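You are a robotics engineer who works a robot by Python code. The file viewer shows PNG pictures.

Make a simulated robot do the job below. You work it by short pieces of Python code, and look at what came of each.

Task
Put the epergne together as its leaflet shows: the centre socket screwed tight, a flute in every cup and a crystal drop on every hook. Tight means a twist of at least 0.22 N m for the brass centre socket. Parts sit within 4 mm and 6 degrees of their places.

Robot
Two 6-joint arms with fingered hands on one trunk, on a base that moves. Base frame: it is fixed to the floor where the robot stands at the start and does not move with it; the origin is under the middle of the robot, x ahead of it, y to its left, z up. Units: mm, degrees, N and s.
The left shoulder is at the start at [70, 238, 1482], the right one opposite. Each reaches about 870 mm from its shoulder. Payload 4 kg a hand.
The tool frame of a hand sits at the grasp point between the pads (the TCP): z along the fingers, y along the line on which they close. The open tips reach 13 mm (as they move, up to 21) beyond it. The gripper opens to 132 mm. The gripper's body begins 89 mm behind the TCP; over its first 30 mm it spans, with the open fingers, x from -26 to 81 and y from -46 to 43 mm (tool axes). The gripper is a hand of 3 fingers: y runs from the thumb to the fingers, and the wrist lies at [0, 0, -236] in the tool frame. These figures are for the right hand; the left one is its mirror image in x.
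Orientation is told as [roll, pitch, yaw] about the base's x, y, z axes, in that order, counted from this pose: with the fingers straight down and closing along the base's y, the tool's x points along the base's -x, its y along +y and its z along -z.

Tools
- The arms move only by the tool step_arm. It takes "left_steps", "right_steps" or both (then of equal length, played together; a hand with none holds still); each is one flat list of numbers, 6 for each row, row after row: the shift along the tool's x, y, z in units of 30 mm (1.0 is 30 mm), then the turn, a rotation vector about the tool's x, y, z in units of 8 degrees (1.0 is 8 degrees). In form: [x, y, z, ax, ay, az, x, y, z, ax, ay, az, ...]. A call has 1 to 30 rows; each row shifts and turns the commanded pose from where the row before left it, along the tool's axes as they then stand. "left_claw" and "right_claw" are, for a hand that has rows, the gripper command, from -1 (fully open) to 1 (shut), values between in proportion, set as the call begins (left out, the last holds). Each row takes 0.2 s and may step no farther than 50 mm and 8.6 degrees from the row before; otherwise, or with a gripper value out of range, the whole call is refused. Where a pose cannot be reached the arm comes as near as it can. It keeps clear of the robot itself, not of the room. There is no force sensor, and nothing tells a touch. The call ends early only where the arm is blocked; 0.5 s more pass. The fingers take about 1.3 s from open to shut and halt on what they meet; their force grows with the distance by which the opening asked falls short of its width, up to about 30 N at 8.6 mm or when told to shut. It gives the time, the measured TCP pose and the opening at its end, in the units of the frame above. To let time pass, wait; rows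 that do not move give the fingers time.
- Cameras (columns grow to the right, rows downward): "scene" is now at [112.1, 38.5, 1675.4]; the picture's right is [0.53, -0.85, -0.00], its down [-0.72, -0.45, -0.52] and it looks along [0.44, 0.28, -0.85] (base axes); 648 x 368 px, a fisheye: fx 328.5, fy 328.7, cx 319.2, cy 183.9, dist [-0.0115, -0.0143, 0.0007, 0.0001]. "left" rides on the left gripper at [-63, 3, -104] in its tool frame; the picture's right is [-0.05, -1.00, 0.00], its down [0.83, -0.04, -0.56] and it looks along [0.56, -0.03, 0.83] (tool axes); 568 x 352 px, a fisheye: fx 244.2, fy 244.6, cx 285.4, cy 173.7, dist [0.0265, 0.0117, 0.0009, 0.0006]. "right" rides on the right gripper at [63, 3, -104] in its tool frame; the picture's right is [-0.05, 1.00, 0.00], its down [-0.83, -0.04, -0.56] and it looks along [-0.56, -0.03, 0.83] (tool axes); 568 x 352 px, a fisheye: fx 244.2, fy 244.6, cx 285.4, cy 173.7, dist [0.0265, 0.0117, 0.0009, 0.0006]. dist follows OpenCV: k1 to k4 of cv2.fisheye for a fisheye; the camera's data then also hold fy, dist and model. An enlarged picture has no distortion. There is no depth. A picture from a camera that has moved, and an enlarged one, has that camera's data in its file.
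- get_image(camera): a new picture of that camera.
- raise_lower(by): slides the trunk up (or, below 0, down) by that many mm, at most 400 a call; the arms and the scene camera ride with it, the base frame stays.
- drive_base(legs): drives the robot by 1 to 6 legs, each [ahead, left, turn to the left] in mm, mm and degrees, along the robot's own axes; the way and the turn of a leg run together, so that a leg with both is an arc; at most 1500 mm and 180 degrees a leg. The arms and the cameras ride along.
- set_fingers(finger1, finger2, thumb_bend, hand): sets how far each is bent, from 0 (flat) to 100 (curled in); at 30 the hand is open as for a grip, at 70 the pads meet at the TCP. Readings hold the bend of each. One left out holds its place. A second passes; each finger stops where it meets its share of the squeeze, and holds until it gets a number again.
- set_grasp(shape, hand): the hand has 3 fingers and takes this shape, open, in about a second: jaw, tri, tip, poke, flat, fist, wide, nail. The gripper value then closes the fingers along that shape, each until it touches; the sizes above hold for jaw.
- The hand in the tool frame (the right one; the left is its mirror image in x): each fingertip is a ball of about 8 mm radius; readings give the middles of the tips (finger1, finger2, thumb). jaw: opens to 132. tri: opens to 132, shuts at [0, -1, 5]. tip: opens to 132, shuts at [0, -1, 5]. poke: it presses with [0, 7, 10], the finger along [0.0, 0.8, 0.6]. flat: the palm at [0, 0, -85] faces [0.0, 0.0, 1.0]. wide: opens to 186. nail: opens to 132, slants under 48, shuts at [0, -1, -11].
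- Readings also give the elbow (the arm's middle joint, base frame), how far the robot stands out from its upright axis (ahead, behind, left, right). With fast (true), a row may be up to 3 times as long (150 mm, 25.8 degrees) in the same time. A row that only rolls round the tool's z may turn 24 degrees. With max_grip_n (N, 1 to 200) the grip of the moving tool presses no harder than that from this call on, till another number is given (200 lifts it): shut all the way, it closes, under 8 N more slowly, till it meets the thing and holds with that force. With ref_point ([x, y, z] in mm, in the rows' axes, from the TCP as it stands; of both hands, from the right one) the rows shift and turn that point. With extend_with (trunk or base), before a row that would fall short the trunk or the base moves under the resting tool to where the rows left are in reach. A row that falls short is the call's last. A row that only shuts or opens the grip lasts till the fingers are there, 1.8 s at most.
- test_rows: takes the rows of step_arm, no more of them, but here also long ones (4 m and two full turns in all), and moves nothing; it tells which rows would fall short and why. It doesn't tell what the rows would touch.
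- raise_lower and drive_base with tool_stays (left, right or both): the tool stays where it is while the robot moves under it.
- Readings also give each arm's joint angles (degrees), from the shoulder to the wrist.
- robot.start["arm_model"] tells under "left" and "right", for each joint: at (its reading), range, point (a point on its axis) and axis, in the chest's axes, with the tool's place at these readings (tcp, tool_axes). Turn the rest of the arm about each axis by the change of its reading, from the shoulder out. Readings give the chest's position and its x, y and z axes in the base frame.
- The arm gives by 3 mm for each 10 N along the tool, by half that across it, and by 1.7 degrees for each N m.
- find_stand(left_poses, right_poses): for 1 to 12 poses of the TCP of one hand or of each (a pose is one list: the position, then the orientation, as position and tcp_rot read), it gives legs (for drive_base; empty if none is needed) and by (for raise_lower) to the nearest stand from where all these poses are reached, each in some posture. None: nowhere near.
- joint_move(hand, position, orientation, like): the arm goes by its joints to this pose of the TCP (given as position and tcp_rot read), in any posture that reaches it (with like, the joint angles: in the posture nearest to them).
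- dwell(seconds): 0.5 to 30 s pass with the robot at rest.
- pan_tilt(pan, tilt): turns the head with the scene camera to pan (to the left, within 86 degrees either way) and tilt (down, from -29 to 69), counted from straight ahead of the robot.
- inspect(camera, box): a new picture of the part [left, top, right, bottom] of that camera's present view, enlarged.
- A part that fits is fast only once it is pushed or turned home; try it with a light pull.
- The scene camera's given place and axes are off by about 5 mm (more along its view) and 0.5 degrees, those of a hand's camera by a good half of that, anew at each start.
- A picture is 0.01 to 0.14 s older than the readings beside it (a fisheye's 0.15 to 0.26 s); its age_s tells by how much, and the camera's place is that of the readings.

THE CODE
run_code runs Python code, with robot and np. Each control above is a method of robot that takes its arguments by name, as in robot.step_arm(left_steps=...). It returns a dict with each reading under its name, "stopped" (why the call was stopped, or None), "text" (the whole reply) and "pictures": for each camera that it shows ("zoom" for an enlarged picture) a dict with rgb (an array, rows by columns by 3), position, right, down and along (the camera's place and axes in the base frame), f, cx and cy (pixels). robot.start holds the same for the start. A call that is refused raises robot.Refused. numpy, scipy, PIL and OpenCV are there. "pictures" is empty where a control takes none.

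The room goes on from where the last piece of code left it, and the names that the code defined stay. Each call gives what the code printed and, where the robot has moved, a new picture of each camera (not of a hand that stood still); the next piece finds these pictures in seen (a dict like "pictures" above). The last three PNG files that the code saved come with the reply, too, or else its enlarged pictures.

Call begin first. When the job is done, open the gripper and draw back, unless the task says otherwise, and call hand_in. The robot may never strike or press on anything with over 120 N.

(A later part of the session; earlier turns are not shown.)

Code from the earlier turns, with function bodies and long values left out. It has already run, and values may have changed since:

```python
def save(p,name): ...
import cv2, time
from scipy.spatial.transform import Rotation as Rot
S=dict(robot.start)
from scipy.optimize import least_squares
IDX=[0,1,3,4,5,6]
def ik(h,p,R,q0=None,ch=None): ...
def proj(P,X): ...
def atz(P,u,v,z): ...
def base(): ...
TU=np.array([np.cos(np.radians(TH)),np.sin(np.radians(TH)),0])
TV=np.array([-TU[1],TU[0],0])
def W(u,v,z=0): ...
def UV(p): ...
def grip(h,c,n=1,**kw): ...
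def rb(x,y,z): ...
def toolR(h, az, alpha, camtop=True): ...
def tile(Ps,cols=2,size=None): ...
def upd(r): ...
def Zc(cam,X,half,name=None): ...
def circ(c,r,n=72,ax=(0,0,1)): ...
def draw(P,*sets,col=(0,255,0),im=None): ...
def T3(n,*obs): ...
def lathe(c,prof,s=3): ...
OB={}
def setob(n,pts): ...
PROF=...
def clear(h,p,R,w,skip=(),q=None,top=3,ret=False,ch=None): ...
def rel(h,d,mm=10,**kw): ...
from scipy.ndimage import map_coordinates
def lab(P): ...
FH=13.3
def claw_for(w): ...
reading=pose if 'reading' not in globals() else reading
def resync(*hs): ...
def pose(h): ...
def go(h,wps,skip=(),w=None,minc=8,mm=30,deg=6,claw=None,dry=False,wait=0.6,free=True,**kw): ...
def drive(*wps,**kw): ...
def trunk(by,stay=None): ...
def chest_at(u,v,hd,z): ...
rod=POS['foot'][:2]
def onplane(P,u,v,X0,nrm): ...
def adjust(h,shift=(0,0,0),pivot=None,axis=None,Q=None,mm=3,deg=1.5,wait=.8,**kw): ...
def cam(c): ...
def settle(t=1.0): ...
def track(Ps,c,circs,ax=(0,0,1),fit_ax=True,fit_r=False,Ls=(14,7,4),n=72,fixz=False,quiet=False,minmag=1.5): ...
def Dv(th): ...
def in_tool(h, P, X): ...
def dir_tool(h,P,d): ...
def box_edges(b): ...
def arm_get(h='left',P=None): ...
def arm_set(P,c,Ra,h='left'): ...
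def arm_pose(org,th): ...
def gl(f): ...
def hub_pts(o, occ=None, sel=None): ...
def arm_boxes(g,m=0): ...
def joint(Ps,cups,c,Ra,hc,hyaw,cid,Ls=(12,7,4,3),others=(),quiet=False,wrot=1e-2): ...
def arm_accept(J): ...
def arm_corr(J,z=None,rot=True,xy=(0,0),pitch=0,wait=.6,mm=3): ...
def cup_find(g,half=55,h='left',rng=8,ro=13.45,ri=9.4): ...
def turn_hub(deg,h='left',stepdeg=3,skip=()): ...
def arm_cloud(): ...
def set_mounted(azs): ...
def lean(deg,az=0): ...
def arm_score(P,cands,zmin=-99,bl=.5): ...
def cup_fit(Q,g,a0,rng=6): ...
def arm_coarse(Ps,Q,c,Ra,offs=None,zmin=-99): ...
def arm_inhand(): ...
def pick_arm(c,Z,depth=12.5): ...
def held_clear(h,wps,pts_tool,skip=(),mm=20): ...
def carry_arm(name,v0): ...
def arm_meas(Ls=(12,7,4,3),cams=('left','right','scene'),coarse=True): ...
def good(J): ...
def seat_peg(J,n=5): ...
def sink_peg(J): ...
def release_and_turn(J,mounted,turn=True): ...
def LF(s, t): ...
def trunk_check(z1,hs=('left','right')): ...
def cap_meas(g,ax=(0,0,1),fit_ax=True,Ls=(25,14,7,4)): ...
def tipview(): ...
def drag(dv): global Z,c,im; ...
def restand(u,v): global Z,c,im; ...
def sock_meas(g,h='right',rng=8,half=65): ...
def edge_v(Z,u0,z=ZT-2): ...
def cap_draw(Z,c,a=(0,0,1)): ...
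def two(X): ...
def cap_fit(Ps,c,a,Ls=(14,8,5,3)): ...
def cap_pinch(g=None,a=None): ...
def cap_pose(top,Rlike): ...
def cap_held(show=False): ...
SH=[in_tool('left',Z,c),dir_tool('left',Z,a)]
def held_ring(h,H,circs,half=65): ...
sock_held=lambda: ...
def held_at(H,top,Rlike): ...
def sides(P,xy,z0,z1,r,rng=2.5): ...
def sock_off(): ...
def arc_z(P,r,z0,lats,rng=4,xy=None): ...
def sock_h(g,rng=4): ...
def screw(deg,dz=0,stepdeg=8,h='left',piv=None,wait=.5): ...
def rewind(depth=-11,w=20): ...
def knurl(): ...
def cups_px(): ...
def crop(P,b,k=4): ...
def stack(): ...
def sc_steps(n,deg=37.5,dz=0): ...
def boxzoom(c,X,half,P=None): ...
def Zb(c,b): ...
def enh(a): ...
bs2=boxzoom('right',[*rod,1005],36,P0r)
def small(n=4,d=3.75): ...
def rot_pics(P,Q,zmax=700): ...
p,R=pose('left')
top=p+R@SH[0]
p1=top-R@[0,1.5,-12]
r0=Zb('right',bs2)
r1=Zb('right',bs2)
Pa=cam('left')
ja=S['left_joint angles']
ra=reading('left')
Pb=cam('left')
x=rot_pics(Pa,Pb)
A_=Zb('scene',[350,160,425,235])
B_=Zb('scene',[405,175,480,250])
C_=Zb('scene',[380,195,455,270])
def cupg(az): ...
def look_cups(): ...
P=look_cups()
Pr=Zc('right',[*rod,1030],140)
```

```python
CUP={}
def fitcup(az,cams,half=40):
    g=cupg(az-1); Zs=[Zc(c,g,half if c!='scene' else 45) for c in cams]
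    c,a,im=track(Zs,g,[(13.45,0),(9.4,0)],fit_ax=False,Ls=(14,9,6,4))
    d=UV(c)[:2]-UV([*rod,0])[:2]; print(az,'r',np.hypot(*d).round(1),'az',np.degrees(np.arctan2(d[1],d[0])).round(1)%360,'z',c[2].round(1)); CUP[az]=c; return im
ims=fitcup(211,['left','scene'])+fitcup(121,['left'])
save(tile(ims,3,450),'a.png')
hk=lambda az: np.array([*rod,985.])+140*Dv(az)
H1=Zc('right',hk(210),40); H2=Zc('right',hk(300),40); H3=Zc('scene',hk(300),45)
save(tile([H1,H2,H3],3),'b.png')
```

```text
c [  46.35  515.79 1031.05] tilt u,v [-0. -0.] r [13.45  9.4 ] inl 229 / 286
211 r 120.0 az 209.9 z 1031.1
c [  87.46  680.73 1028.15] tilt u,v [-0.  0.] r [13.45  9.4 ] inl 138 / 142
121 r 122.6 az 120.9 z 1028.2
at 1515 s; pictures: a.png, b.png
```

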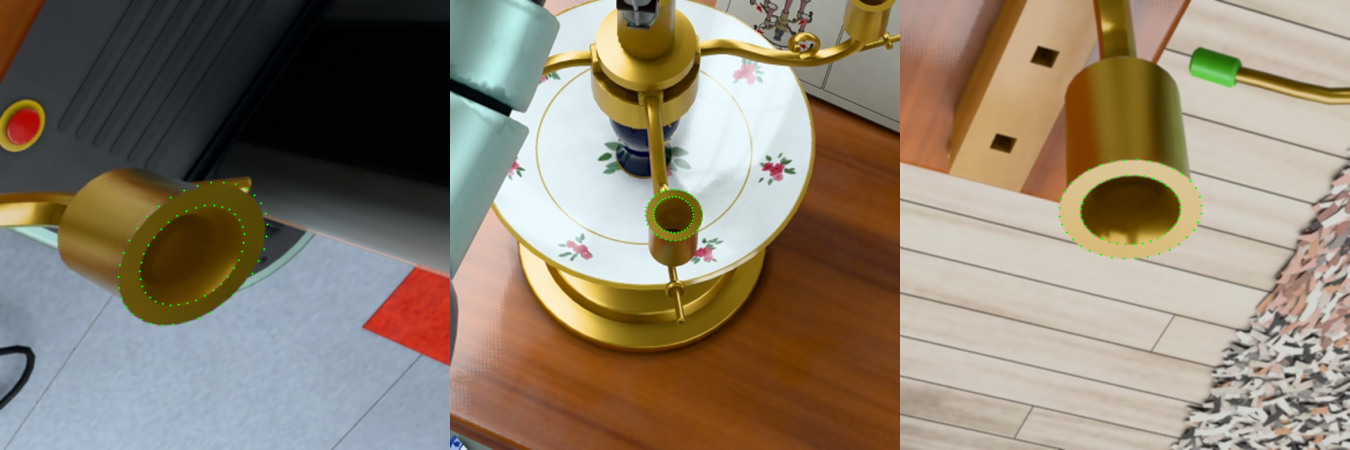

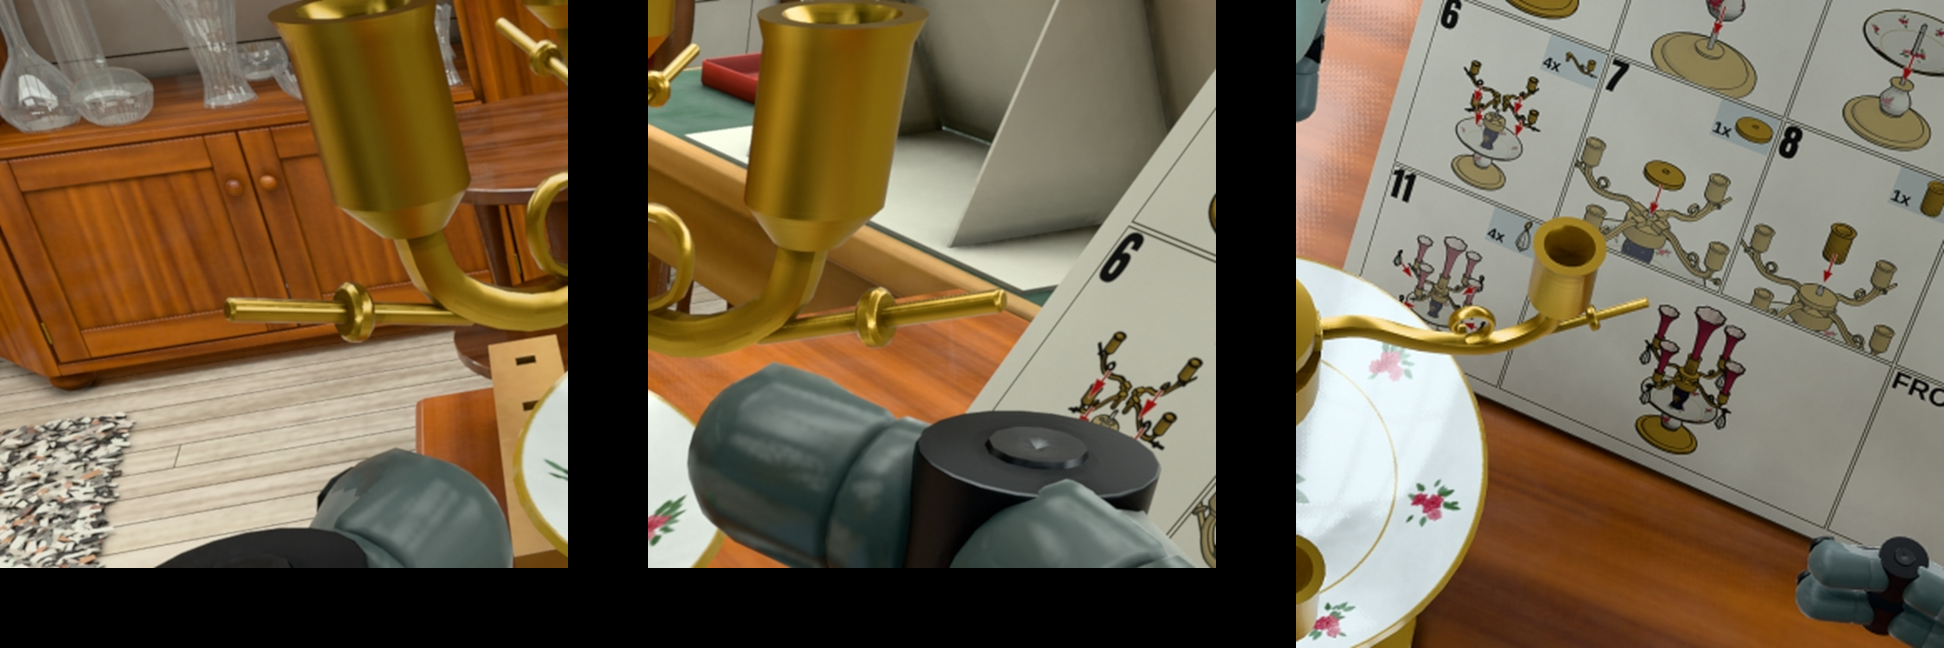

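```python
def polar(X):
    d=UV(X)[:2]-UV([*rod,0])[:2]; return round(np.hypot(*d),1),round(np.degrees(np.arctan2(d[1],d[0]))%360,1),round(X[2],1)
tp=T3('tip',(H2,355,299),(H3,351,302)); bd=T3('bead',(H2,227,316),(H3,298,318)); cp=T3('cup',(H2,196,13),(H3,274,246)); print(polar(tp),polar(bd),polar(cp))
n_=np.cross(Dv(210),[0,0,1]); 
for nm,uv in (('tip',(226,309)),('bead',(355,312)),('cup',(360,3))): print(nm,polar(onplane(H1,*uv,np.array([*rod,0]),n_)))
set_mounted([30,120,210,300])
print(UV(pose('right')[0]),UV(pose('left')[0]),S['chest position'])
for n in OB: 
    d=OB[n].data; u=np.array([UV(x) for x in d[::max(1,len(d)//400)]]); print(n,u.min(0).round(0),u.max(0).round(0))
```

```text
tip [228.99 441.98 989.28] [0.7, 0.7]
bead [217.93 458.87 982.65] [0.3, 0.3]
cup [ 211.26  472.15 1029.83] [0.5, 0.5]
(np.float64(155.0), np.float64(300.5), np.float64(989.3)) (np.float64(134.8), np.float64(300.1), np.float64(982.7)) (np.float64(120.0), np.float64(300.5), np.float64(1029.8))
tip (np.float64(153.9), np.float64(210.0), np.float64(988.9))
bead (np.float64(132.7), np.float64(210.0), np.float64(981.4))
cup (np.float64(117.0), np.float64(210.0), np.float64(1029.7))
[  87.97  359.09 1006.  ] [ 148.1   574.33 1093.9 ] [-56.3, 135.1, 1481.8]
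table [ -0.  -0. 670.] [631. 935. 781.]
green [635.  10. 680.] [1300. 1570.  786.]
leaflet [273. 164. 780.] [ 456.  583. 1046.]
leaflet2 [656.  10. 780.] [ 840.  440. 1046.]
greenstuff [680. 450. 780.] [1250.  800.  826.]
fluterack [ 39.  46. 780.] [401.  90. 806.]
droprack [110. 120. 780.] [184. 282. 884.]
armrack [ 40. 680. 780.] [ 70. 910. 832.]
dish [ 52. 477. 880.] [249. 675. 910.]
foot [ 70. 496. 780.] [ 230.  655. 1018.]
flute0 [ 36.  39. 780.] [ 94.  97. 898.]
flute1 [109.  39. 780.] [167.  97. 898.]
flute2 [183.  39. 780.] [241.  97. 898.]
flute3 [257.  39. 780.] [315.  97. 898.]
tall [335.  28. 780.] [415. 108. 950.]
knop [124. 549. 820.] [177. 603. 880.]
bal [129. 555. 885.] [171. 596. 960.]
hub [120. 546. 960.] [180. 605. 992.]
cap [124. 549. 994.] [ 177.  602. 1005.]
socket [ 133.  559. 1005.] [ 167.  592. 1055.]
mnt0 [165. 582. 970.] [ 290.  658. 1028.]
mnt1 [ 68. 590. 970.] [ 144.  715. 1028.]
mnt2 [ 11. 493. 970.] [ 135.  569. 1028.]
mnt3 [157. 436. 970.] [ 233.  561. 1028.]
at 1515 s; pictures: none, as the robot has not moved
```

```python
hd=base()[2]
go('left',[(W(100,575,1130),toolR('left',hd,25)),(W(130,600,1260),toolR('left',hd,60)),(rb(600,260,1380),toolR('left',hd,88))],dry=True)
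print(np.round(Rot.from_matrix(pose('left')[1]).as_matrix(),2))
for ub,vb,z in ((-250,80,1250),(-250,120,1250),(-250,80,1150),(-230,80,1200)):
    ch=chest_at(ub,vb,0,z)
    for u in (368,292,146):
        q,e=ik('right',W(u,70,865),toolR('right',FH+90,85),S['right_joint angles'],ch); print(ub,vb,z,u,round(e,1),q[IDX].round(0))
```

```text
sim left: n=24 ikerr 1.0 dq 6 qend [  6.  11. 133.   2. -51. 100.] j1min -4.0 [(32.5, 'socket', 'ftip'), (72.1, 'foot', 'ftip'), (80.4, 'mnt2', 'ttip')]
[[-0.5   0.87  0.  ]
 [ 0.87  0.5  -0.  ]
 [-0.01  0.   -1.  ]]
-250 80 1250 368 14.9 [ 51.   1.  11.  85. -85. -28.]
-250 80 1250 292 0.0 [ 27.   1.  52.  86. -89. -11.]
-250 80 1250 146 0.0 [ -3.   1.  90.  86. -90.  -2.]
-250 120 1250 368 16.0 [ 51.   4.  11.  86. -89. -28.]
-250 120 1250 292 0.0 [ 27.   5.  51.  89. -92. -12.]
-250 120 1250 146 0.0 [ -3.   8.  90.  93. -90.  -3.]
-250 80 1150 368 0.0 [ 42.   1.  45.  85. -90.  -3.]
-250 80 1150 292 0.0 [ 24.   1.  74.  86. -91.   8.]
-250 80 1150 146 0.0 [ -2.   2. 108.  87. -91.  16.]
-230 80 1200 368 0.0 [ 39.   1.  41.  85. -90. -10.]
-230 80 1200 292 0.0 [ 20.   1.  71.  86. -90.   1.]
-230 80 1200 146 0.0 [ -7.   1. 104.  86. -90.   7.]
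at 1515 s; pictures: none, as the robot has not moved
```

```python
hd=base()[2]
go('left',[(W(100,575,1130),toolR('left',hd,25)),(W(130,600,1260),toolR('left',hd,60)),(rb(600,260,1420),toolR('left',hd,90))])
go('right',[(W(88,300,1100),None),(W(100,200,1230),toolR('right',FH+85,85))])
print(S['right_joint angles'],S['left_joint angles'],S['stands out'])
```

```text
sim left: n=25 ikerr 1.0 dq 6 qend [ 11.  12. 135.   3. -56. 100.] j1min -4.0 [(32.5, 'socket', 'ftip'), (72.1, 'foot', 'ftip'), (80.4, 'mnt2', 'ttip')]
left at [ 189.    611.73 1418.5 ] err [-1.7 -0.7 -1.5] 0.2 w 59.8
sim right: n=10 ikerr 0.0 dq 7 qend [ 15.  24.  88. 108. -87.  13.] j1min -2.0 [(81.6, 'flute0', 'wrist'), (107.6, 'flute1', 'wrist'), (114.9, 'droprack', 'wrist')]
right at [ 101.    202.09 1231.2 ] err [0.5 2.3 1.2] 0.1 w 65.3
[14.8, 24.0, 0.0, 88.5, 107.9, -86.9, 13.8] [10.5, 11.3, 0.0, 135.4, 2.6, -55.6, 99.6] [615.0, 255.0, 358.0, 438.0]
at 1525 s; pictures: scene, right, left
```

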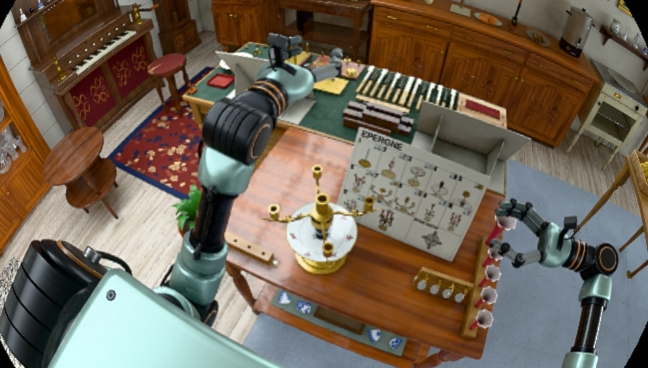

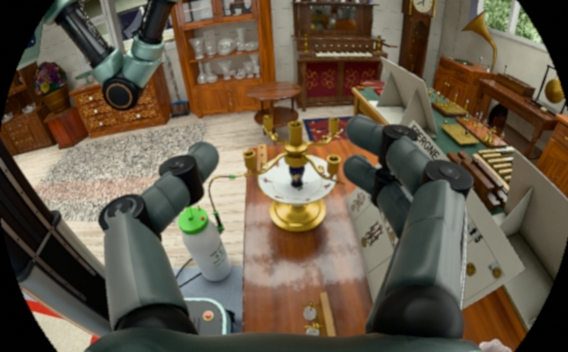

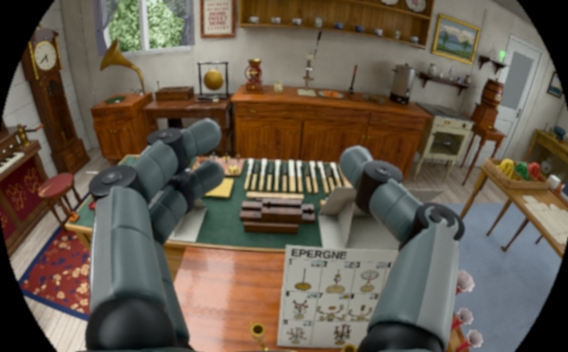

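```python
drive([*W(-400,80)[:2],13.3],[*W(-240,80)[:2],13.3])
upd(robot.pan_tilt(pan=0,tilt=58)); settle(.5)
print(UV(pose('left')[0]),UV(pose('right')[0]))
```

```text
base [-240.46   84.28] -0.1 t 1528.8
[ 358.69  345.86 1418.  ] [ 271.21  -63.29 1230.7 ]
at 1531 s; pictures: scene, right, left
```

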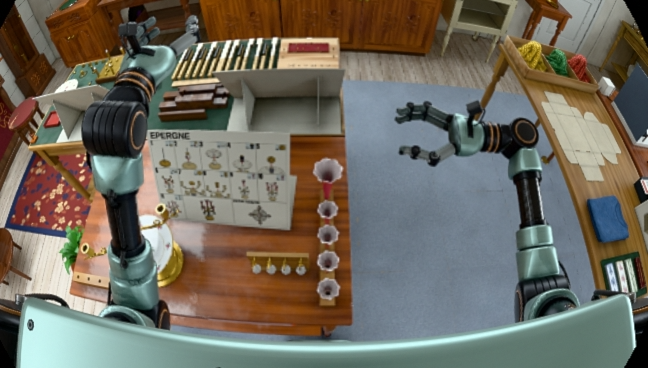

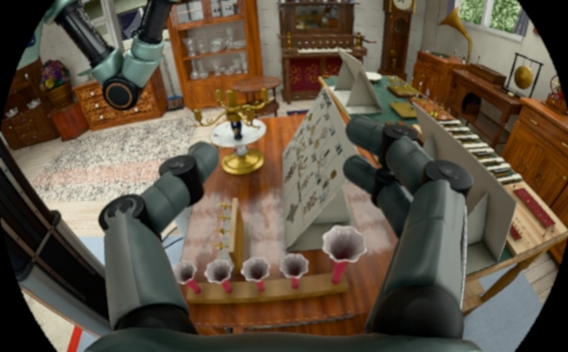

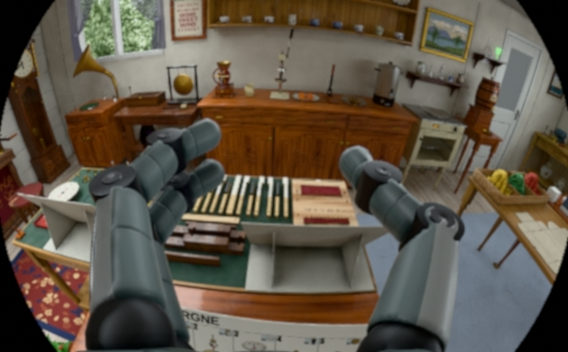

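```python
trunk_check(1180)
```

```text
left ik 0.0 [ 70.   7. 118.   7. -98.  94.] (69.8, 'mnt3', 'elbow')
right ik 0.0 [ 46.  29. 100. 112. -86.  56.] (279.2, 'tall', 'ftip')
at 1531 s; pictures: none, as the robot has not moved
```

```python
def ride_check(by):
    b=base(); bu,bv=UV([*b[:2],0])[:2]; w=1e9
    for h in ('left','right'):
        q=np.array(S[h+'_joint angles'],float); worst=(1e9,)
        for d in np.linspace(0,by,6):
            ch=chest_at(bu,bv,b[2]-13.3,S['chest position'][2]+d); p,R=pose(h)
            worst=min(worst,clear(h,p+[0,0,d],R,S[h+'_width'],q=q,ch=ch,ret=True)[0])
        print(h,worst); w=min(w,worst[0])
    return w
if ride_check(-300)>25:
    trunk(-300); upd(robot.pan_tilt(pan=0,tilt=48)); settle(.6)
    Z1=Zc('right',W(368,70,880),110); Z2=Zc('right',W(255,68,850),80); Z3=Zc('scene',W(330,70,880),120)
    save(tile([Z1,Z2,Z3],3),'a.png')
```

```text
left (59.8, 'table', 'elbow')
right (93.0, 'flute2', 'ttip')
chest z 1183.1 L [ 358.26  345.35 1117.7 ] R [271.08 -62.54 930.2 ]
at 1537 s; pictures: scene, right, left, a.png
```

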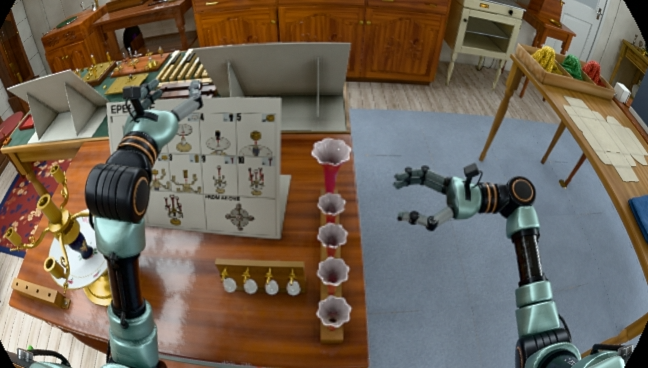

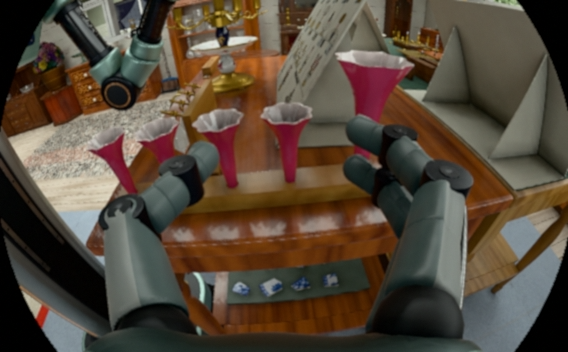

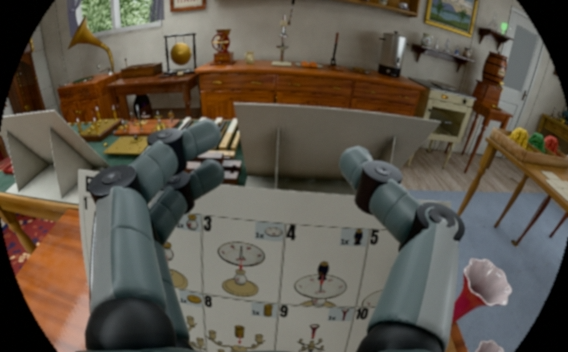

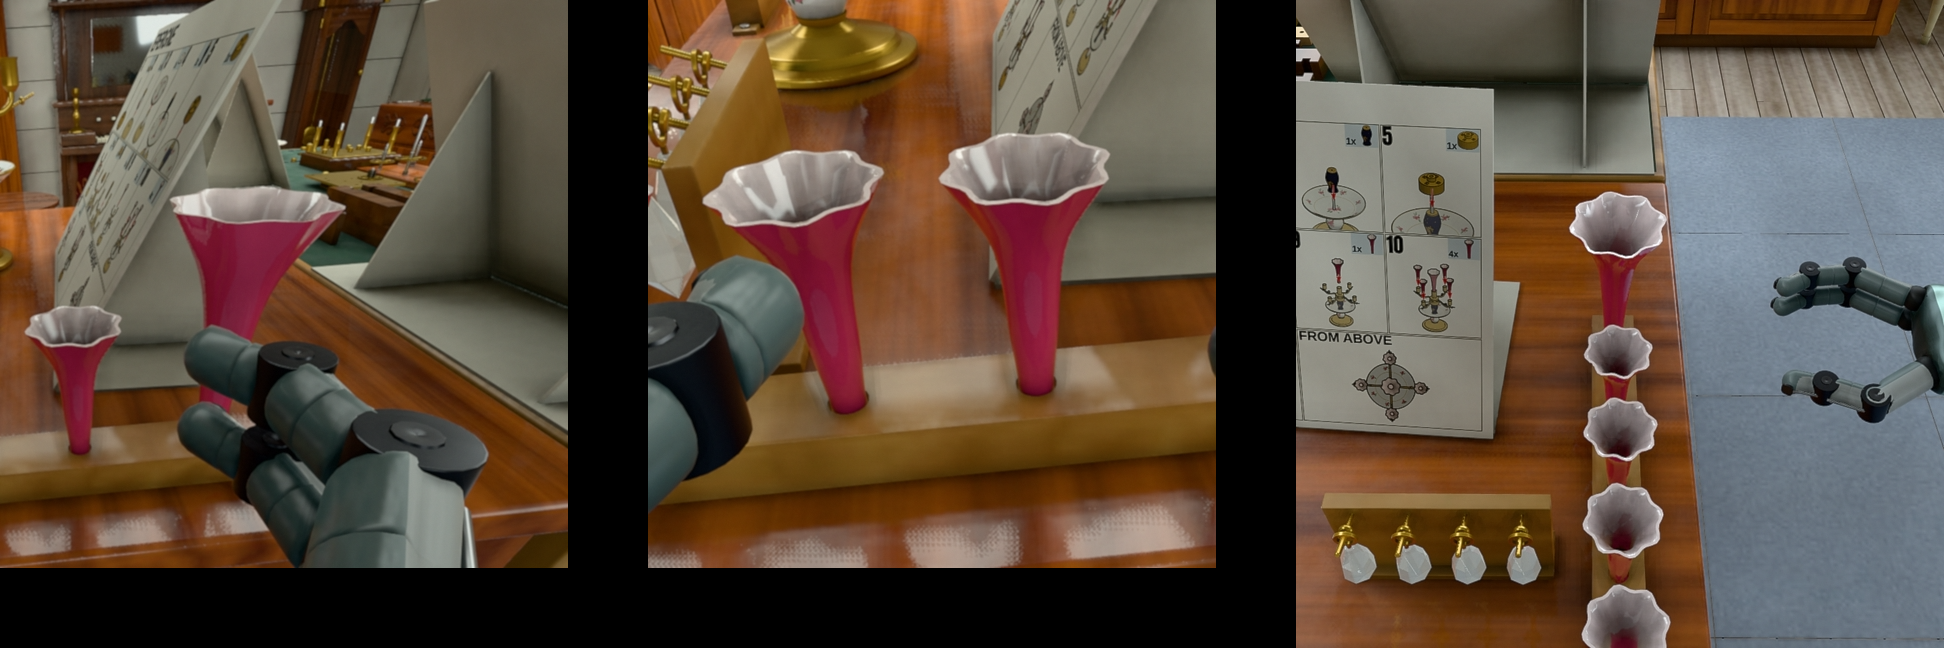

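```python
Rf=toolR('right',FH+90,85)
go('right',[(W(365,-45,865),Rf)],claw=claw_for(80),w=80)
Z1=Zc('right',W(368,70,875),100); Z3=Zc('scene',W(368,70,890),90)
def crim(P):
    a=cv2.GaussianBlur(P['rgb'].astype(np.float32),(0,0),.8); s=a.sum(2)+20
    return np.minimum((a[...,2]-a[...,1])/s*8+.3,(a[...,0]-a[...,1])/s*3-.1)
save(tile([Z1,Z3]+[np.dstack([np.clip(crim(z)*200+60,0,255).astype(np.uint8)]*3) for z in (Z1,Z3)],2),'a.png')
```

```text
sim right: n=4 ikerr 0.0 dq 19 qend [ 43.  12.  35.  92. -99. -12.] j1min 12.0 [(74.5, 'table', 'ftip'), (76.9, 'flute3', 'ttip'), (79.1, 'tall', 'ftip')]
right at [366.5  -45.33 864.  ] err [ 1.5  0.  -1. ] 0.3 w 77.1
at 1539 s; pictures: scene, right, left, a.png
```

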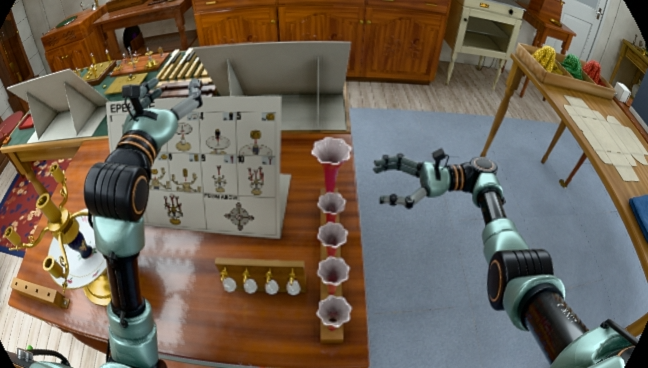

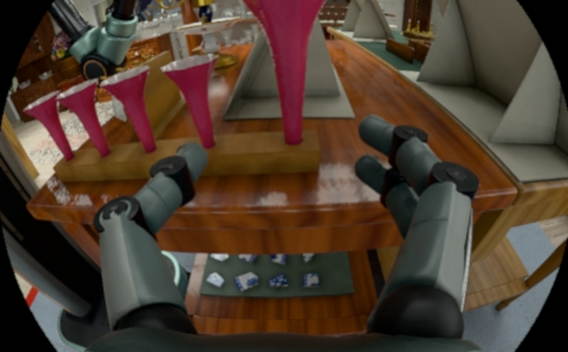

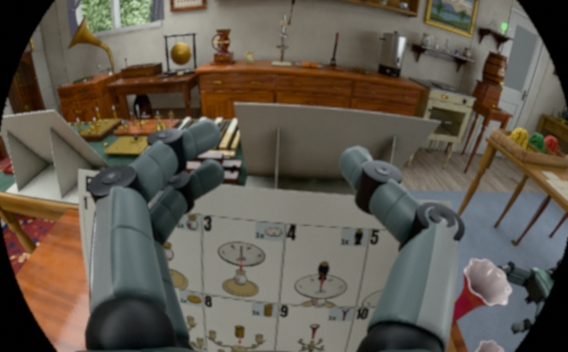

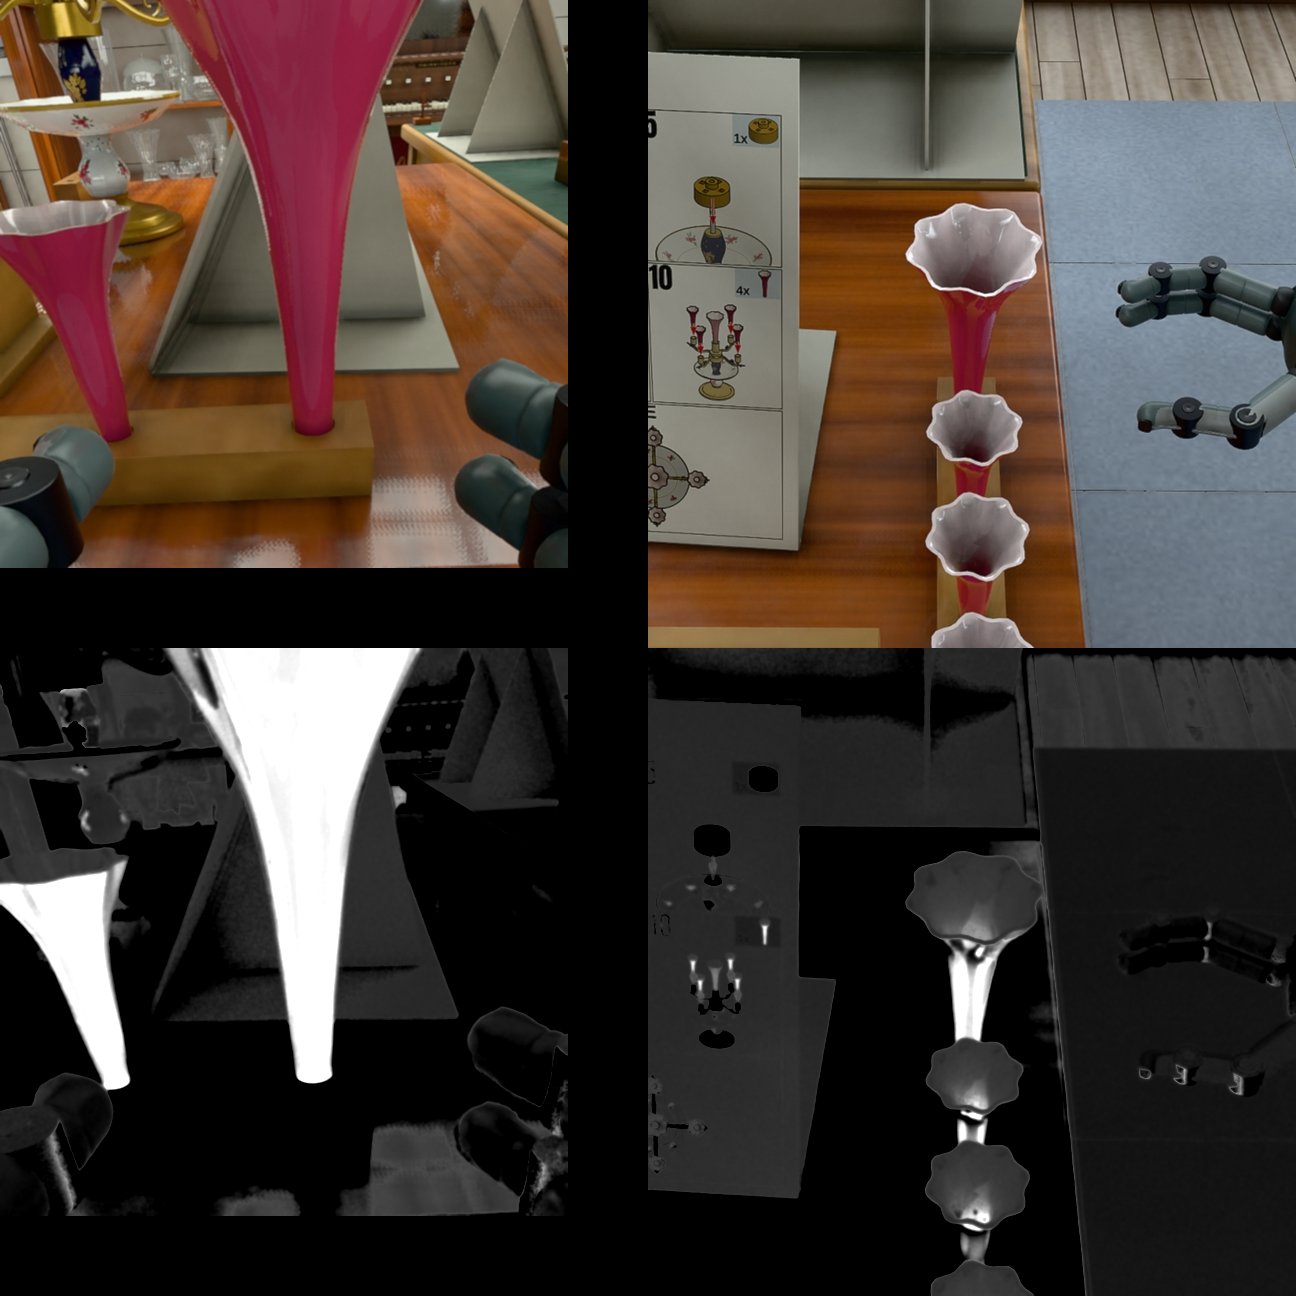

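```python
def sil(P,c,ax,ss,rmax=30,thr=.25):
    C=crim(P); I=lab(P); out=[]; ax=np.array(ax,float)/np.linalg.norm(ax); H,Wd=C.shape
    for s in ss:
        X0=np.array(c)+ax*s; n=np.cross(X0-P['position'],ax); n/=np.linalg.norm(n)
        t=np.arange(-rmax,rmax,.05); uv=proj(P,X0+t[:,None]*n)
        v=map_coordinates(C,[uv[:,1],uv[:,0]],order=1,cval=-9); m=v>thr
        if not m.any(): continue
        lb=np.cumsum(np.r_[m[0],np.diff(m.astype(int))>0])*m; ids=np.unique(lb[lb>0]); 
        k=min(ids,key=lambda i:(np.abs(t[lb==i]).min()-.2*(lb==i).sum()*.05)); ii=np.where(lb==k)[0]; a,b=ii[0],ii[-1]
        if a<25 or b>len(t)-26 or v[a-20]<-5 or v[b+20]<-5 or b-a<100: continue
        val=np.stack([map_coordinates(I[...,j],[uv[:,1],uv[:,0]],order=1,mode='nearest') for j in range(3)],-1); g=np.linalg.norm(np.gradient(val,axis=0)*[.6,1,1],axis=1)
        a=a-22+np.argmax(g[a-22:a+6]); b=b-5+np.argmax(g[b-5:b+23])
        out.append((s,(t[a]+t[b])/2,(t[b]-t[a])/2,X0+t[a]*n,X0+t[b]*n,n))
    return out
def flute_fit(obs,c,ax=(0,0,1),rmax=30,it=3,prior=1e-3,quiet=False):
    # obs: [(P, s-values)]; c: point on the axis at s=0; returns c, ax
    c=np.array(c,float); ax=np.array(ax,float); ax/=np.linalg.norm(ax)
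    for _ in range(it):
        e1=np.cross(ax,[1,0,0] if abs(ax[0])<.8 else [0,1,0]); e1/=np.linalg.norm(e1); e2=np.cross(ax,e1); SS=[sil(P,c,ax,ss,rmax) for P,ss in obs]; M=[m for s_ in SS for m in s_]
        A=np.array([[m[5]@e1,m[5]@e2,m[5]@e1*m[0]/50,m[5]@e2*m[0]/50] for m in M]); b=np.array([m[1] for m in M])
        x=least_squares(lambda x:np.r_[A@x-b,x*prior],np.zeros(4),loss='soft_l1',f_scale=.15).x
        c=c+e1*x[0]+e2*x[1]; ax=ax+(e1*x[2]+e2*x[3])/50; ax/=np.linalg.norm(ax)
    if not quiet: print('flute',UV(c),'tilt u,v',np.degrees([ax@TU,ax@TV]).round(1),'n',[len(s_) for s_ in SS],'res',np.median(np.abs(A@x-b)).round(2))
    return c,ax,SS,[draw(P,*[np.array([m[3],m[4]]) for m in s_]) for (P,_),s_ in zip(obs,SS)]
c,ax,SS,ims=flute_fit([(Z1,np.arange(8,135,3)),(Z3,np.arange(35,95,3))],W(368,70,810),rmax=36)
print([(m[0],round(m[2],1)) for m in SS[0]]); print([(m[0],round(m[2],1)) for m in SS[1]])
save(tile(ims,2),'a.png')
print('hole',UV(onplane(Z1,314,428,c,TV)), 'front of rack top',UV(atz(Z1,300,452,806)),UV(atz(Z1,300,500,780.5)))
```

```text
flute [374.8   67.65 810.  ] tilt u,v [ 0.3 -0. ] n [43, 20] res 0.17
[(np.int64(8), np.float64(8.8)), (np.int64(11), np.float64(9.0)), (np.int64(14), np.float64(9.3)), (np.int64(17), np.float64(9.5)), (np.int64(20), np.float64(9.6)), (np.int64(23), np.float64(9.9)), (np.int64(26), np.float64(9.8)), (np.int64(29), np.float64(9.8)), (np.int64(32), np.float64(10.0)), (np.int64(35), np.float64(10.1)), (np.int64(38), np.float64(10.3)), (np.int64(41), np.float64(10.8)), (np.int64(44), np.float64(11.1)), (np.int64(47), np.float64(11.4)), (np.int64(50), np.float64(11.6)), (np.int64(53), np.float64(11.9)), (np.int64(56), np.float64(11.8)), (np.int64(59), np.float64(12.2)), (np.int64(62), np.float64(12.6)), (np.int64(65),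 np.float64(12.7)), (np.int64(68), np.float64(13.0)), (np.int64(71), np.float64(13.3)), (np.int64(74), np.float64(13.4)), (np.int64(77), np.float64(13.7)), (np.int64(80), np.float64(14.3)), (np.int64(83), np.float64(14.7)), (np.int64(86), np.float64(15.0)), (np.int64(89), np.float64(15.5)), (np.int64(92), np.float64(16.1)), (np.int64(95), np.float64(16.7)), (np.int64(98), np.float64(17.7)), (np.int64(101), np.float64(18.5)), (np.int64(104), np.float64(19.5)), (np.int64(107), np.float64(20.4)), (np.int64(110), np.float64(21.6)), (np.int64(113), np.float64(22.9)), (np.int64(116), np.float64(24.7)), (np.int64(119), np.float64(26.4)), (np.int64(122), np.float64(28.1)), (np.int64(125), np.float64(27.0)), (np.int64(128), np.float64(27.4)), (np.int64(131), np.float64(28.7)), (np.int64(134), np.float64(30.3))]
[(np.int64(35), np.float64(10.4)), (np.int64(38), np.float64(11.0)), (np.int64(41), np.float64(11.0)), (np.int64(44), np.float64(11.6)), (np.int64(47), np.float64(11.3)), (np.int64(50), np.float64(11.6)), (np.int64(53), np.float64(11.6)), (np.int64(56), np.float64(11.9)), (np.int64(59), np.float64(12.6)), (np.int64(62), np.float64(12.7)), (np.int64(65), np.float64(13.0)), (np.int64(68), np.float64(13.4)), (np.int64(71), np.float64(13.5)), (np.int64(74), np.float64(14.1)), (np.int64(77), np.float64(14.1)), (np.int64(80), np.float64(14.4)), (np.int64(83), np.float64(6.2)), (np.int64(86), np.float64(5.3)), (np.int64(89), np.float64(3.7)), (np.int64(92), np.float64(2.3))]
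hole [375.63  67.65 805.26] front of rack top [369.29  47.96 806.  ] [368.15  47.67 780.5 ]
at 1539 s; pictures: a.png
```

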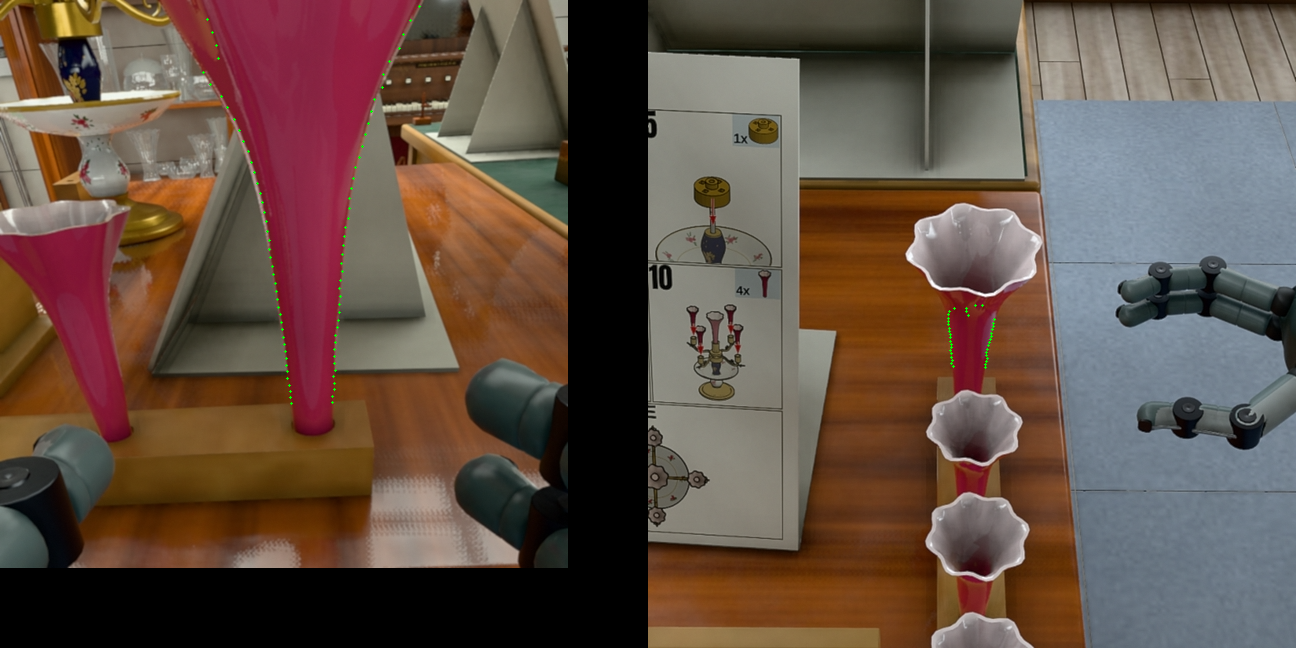

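```python
FT=[c.copy(),ax.copy()]
PROF['tall']=[(7,0),(8.3,23),(11.6,77),(13.3,98),(16,119),(21.6,137),(28,149),(38,172)]
setob('tall',lathe([*c[:2],783],PROF['tall']))
def Rtz(d): return Rot.from_euler('z',d,degrees=True).as_matrix()
Rg=toolR('right',FH+88,90)@Rtz(4.5); g=c+ax*48; pg=g-Rg@[0,-.5,3.5]
grip('right',claw_for(50),n=3)
go('right',[(pg-Rg[:,2]*60,Rg)],w=50)
go('right',[(pg,Rg)],w=50,mm=8,minc=3)
Z1=Zc('right',g-[0,0,5],55); Z3=Zc('scene',g+[0,0,10],55)
c2,ax2,SS,ims=flute_fit([(Z1,np.r_[np.arange(-42,-22,2),np.arange(20,36,2)]),(Z3,np.arange(-12,32,2))],g,ax,rmax=20)
print('in tool',in_tool('right',Z1,c2),dir_tool('right',Z1,ax2).round(3))
tips=np.array(S['right_fingertips']); p,R=reading('right')
save(tile([ims[0],draw(Z3,p+tips@R.T,im=ims[1],col=(255,255,0))],2),'a.png')
```

```text
right width 50.5 bend [55.0, 55.0, 55.0] tips [[11.8, 32.9, 5.1], [-11.1, 32.9, 4.6], [0.4, -33.9, 4.2]]
sim right: n=2 ikerr 0.0 dq 3 qend [ 44.   8.  30.  94. -95. -11.] j1min 8.0 [(45.3, 'fluterack', 'ftip'), (47.1, 'tall', 'ftip'), (52.4, 'table', 'fmid')]
right at [372.94   3.19 858.1 ] err [-0.2 -1.   0.1] 0.1 w 50.4
sim right: n=8 ikerr 0.0 dq 1 qend [ 43.   2.  33.  92. -90. -10.] j1min 2.0 [(12.0, 'tall', 'ttip'), (16.2, 'flute3', 'tmid'), (28.1, 'fluterack', 'fmid')]
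right at [375.12  63.3  859.8 ] err [-0.2 -0.9  1.8] 0.1 w 50.4
flute [374.66  67.84 858.  ] tilt u,v [-0.1 -0.6] n [12, 22] res 0.2
in tool [-3.07 -0.99  4.12] [ 1.   -0.08 -0.01]
at 1545 s; pictures: scene, right, left, a.png
```

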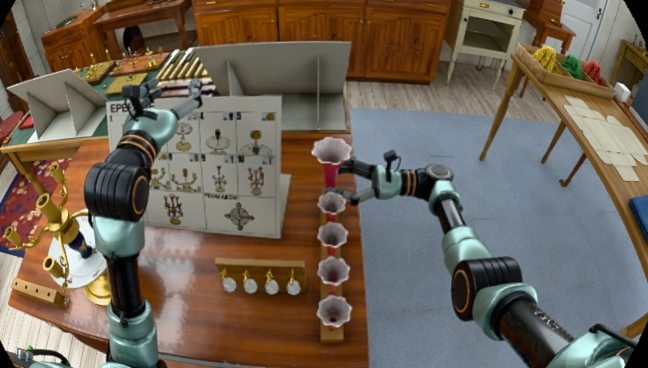

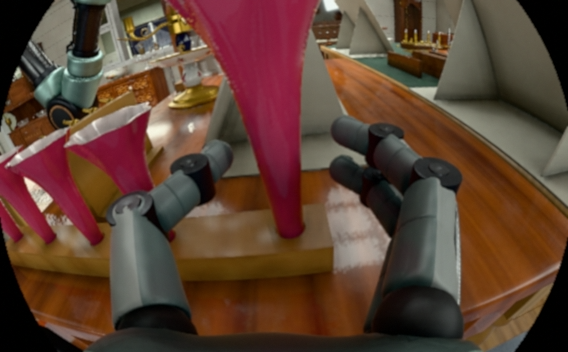

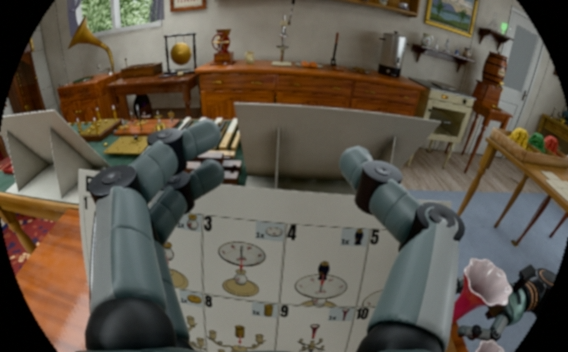

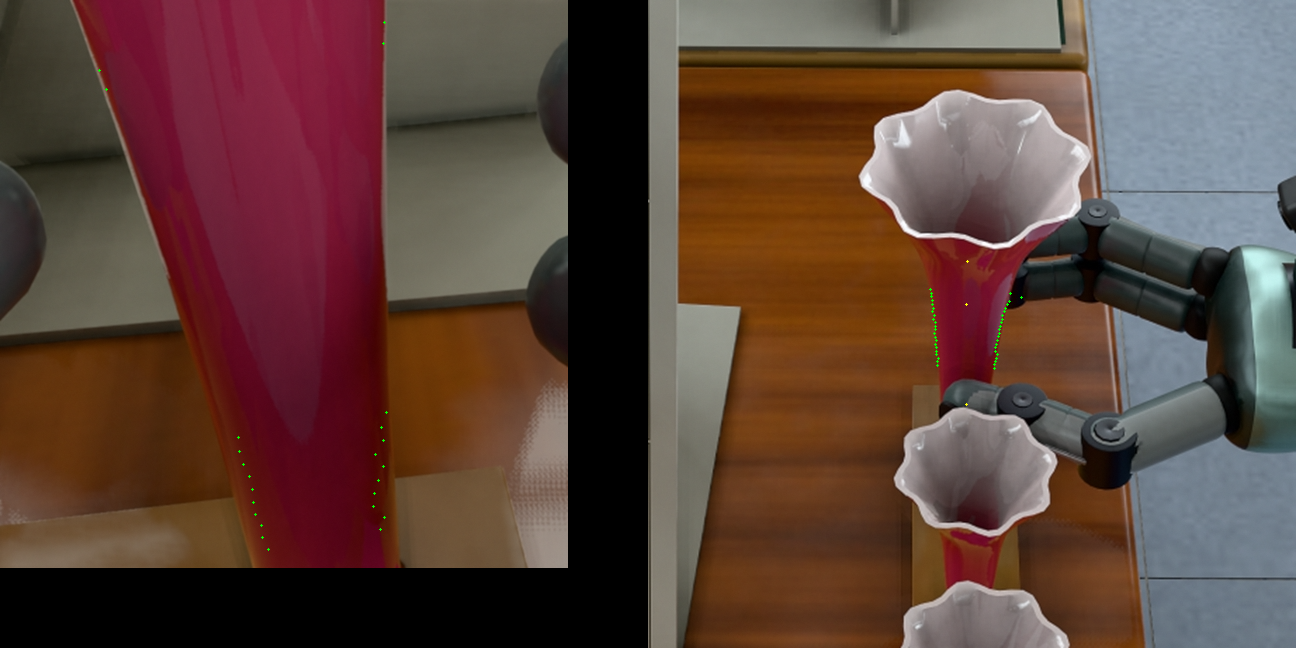

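```python
rel('right',Rg[:,2]*.8-Rg[:,1]*.3,mm=1); grip('right',claw_for(30),n=3); grip('right',claw_for(17.5),n=5); settle(.5)
Za=Zc('right',g-[0,0,15],75); Zs=Zc('scene',g+[0,0,30],70)
rel('right',[0,0,10],mm=2.5); settle(.6); print(S['right_width'],S['right_fingertips'])
Zb_=Zc('right',g-[0,0,15],75); Zs2=Zc('scene',g+[0,0,30],70)
save(tile([Za,Zs,Zb_,Zs2],2),'a.png')
```

```text
right width 30.7 bend [61.0, 61.0, 61.0] tips [[11.9, 23.2, 4.8], [-11.8, 22.6, 4.7], [-0.1, -25.1, 3.9]]
right width 23.9 bend [64.0, 65.0, 63.0] tips [[11.8, 17.7, 4.4], [-11.6, 16.9, 4.3], [0.2, -17.4, 3.0]]
23.9 [[11.8, 17.7, 4.4], [-11.6, 16.9, 4.3], [0.2, -17.4, 3.0]]
at 1552 s; pictures: scene, right, a.png
```

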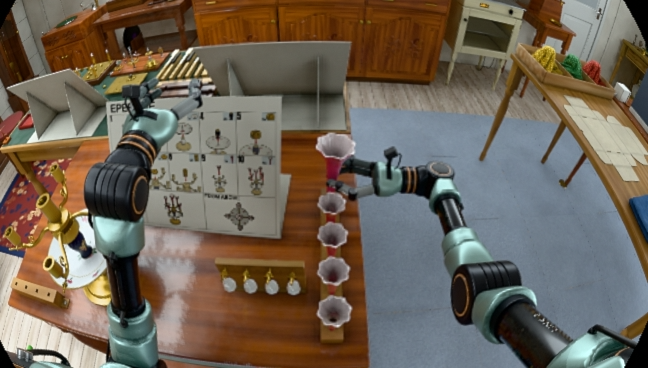

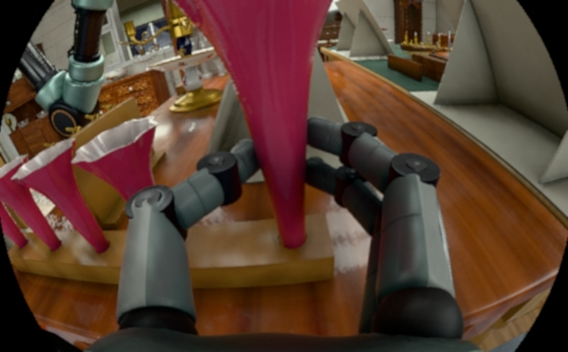

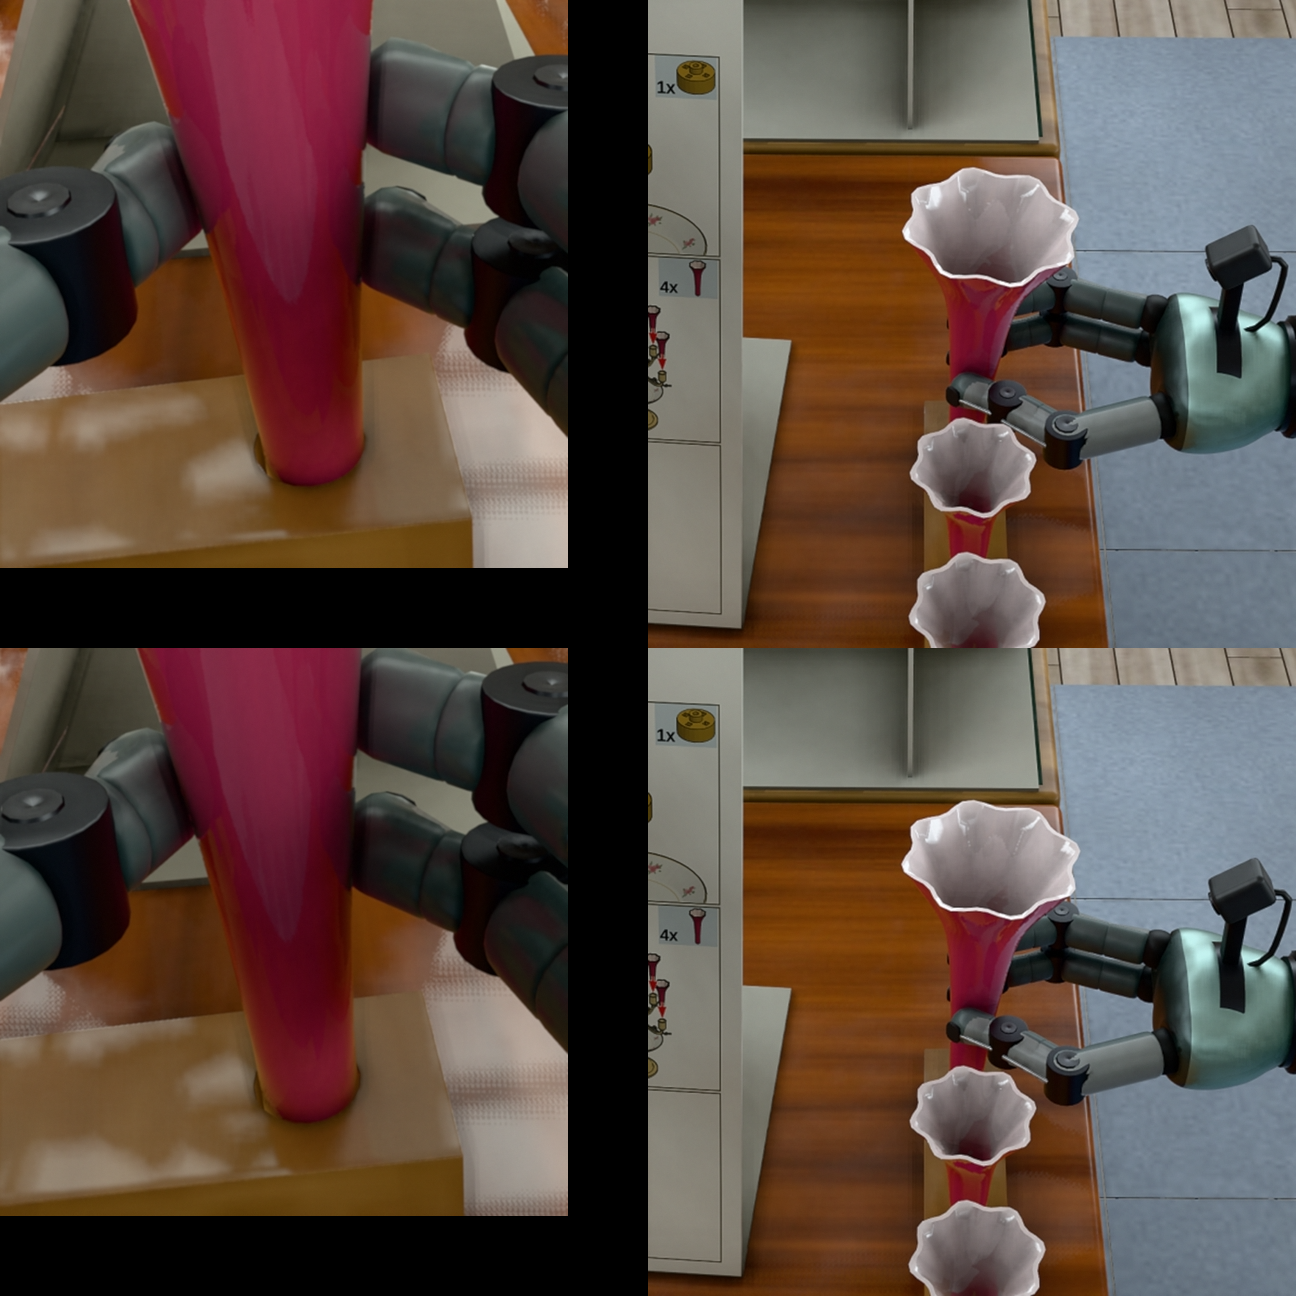

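```python
rel('right',[0,0,25],mm=3); rel('right',[0,0,60],mm=10); settle(.8); print(S['right_width'],S['right_fingertips'])
p,R=reading('right'); g=p+R@[0,-.5,3]
Z1=Zc('right',g-[0,0,25],70); Z3=Zc('scene',g+[0,0,10],100); Z4=Zc('left',g,100)
save(tile([Z1,Z3,Z4],3),'a.png')
```

```text
23.9 [[11.8, 17.7, 4.4], [-11.6, 16.9, 4.3], [0.2, -17.4, 3.0]]
at 1556 s; pictures: scene, right, a.png
```

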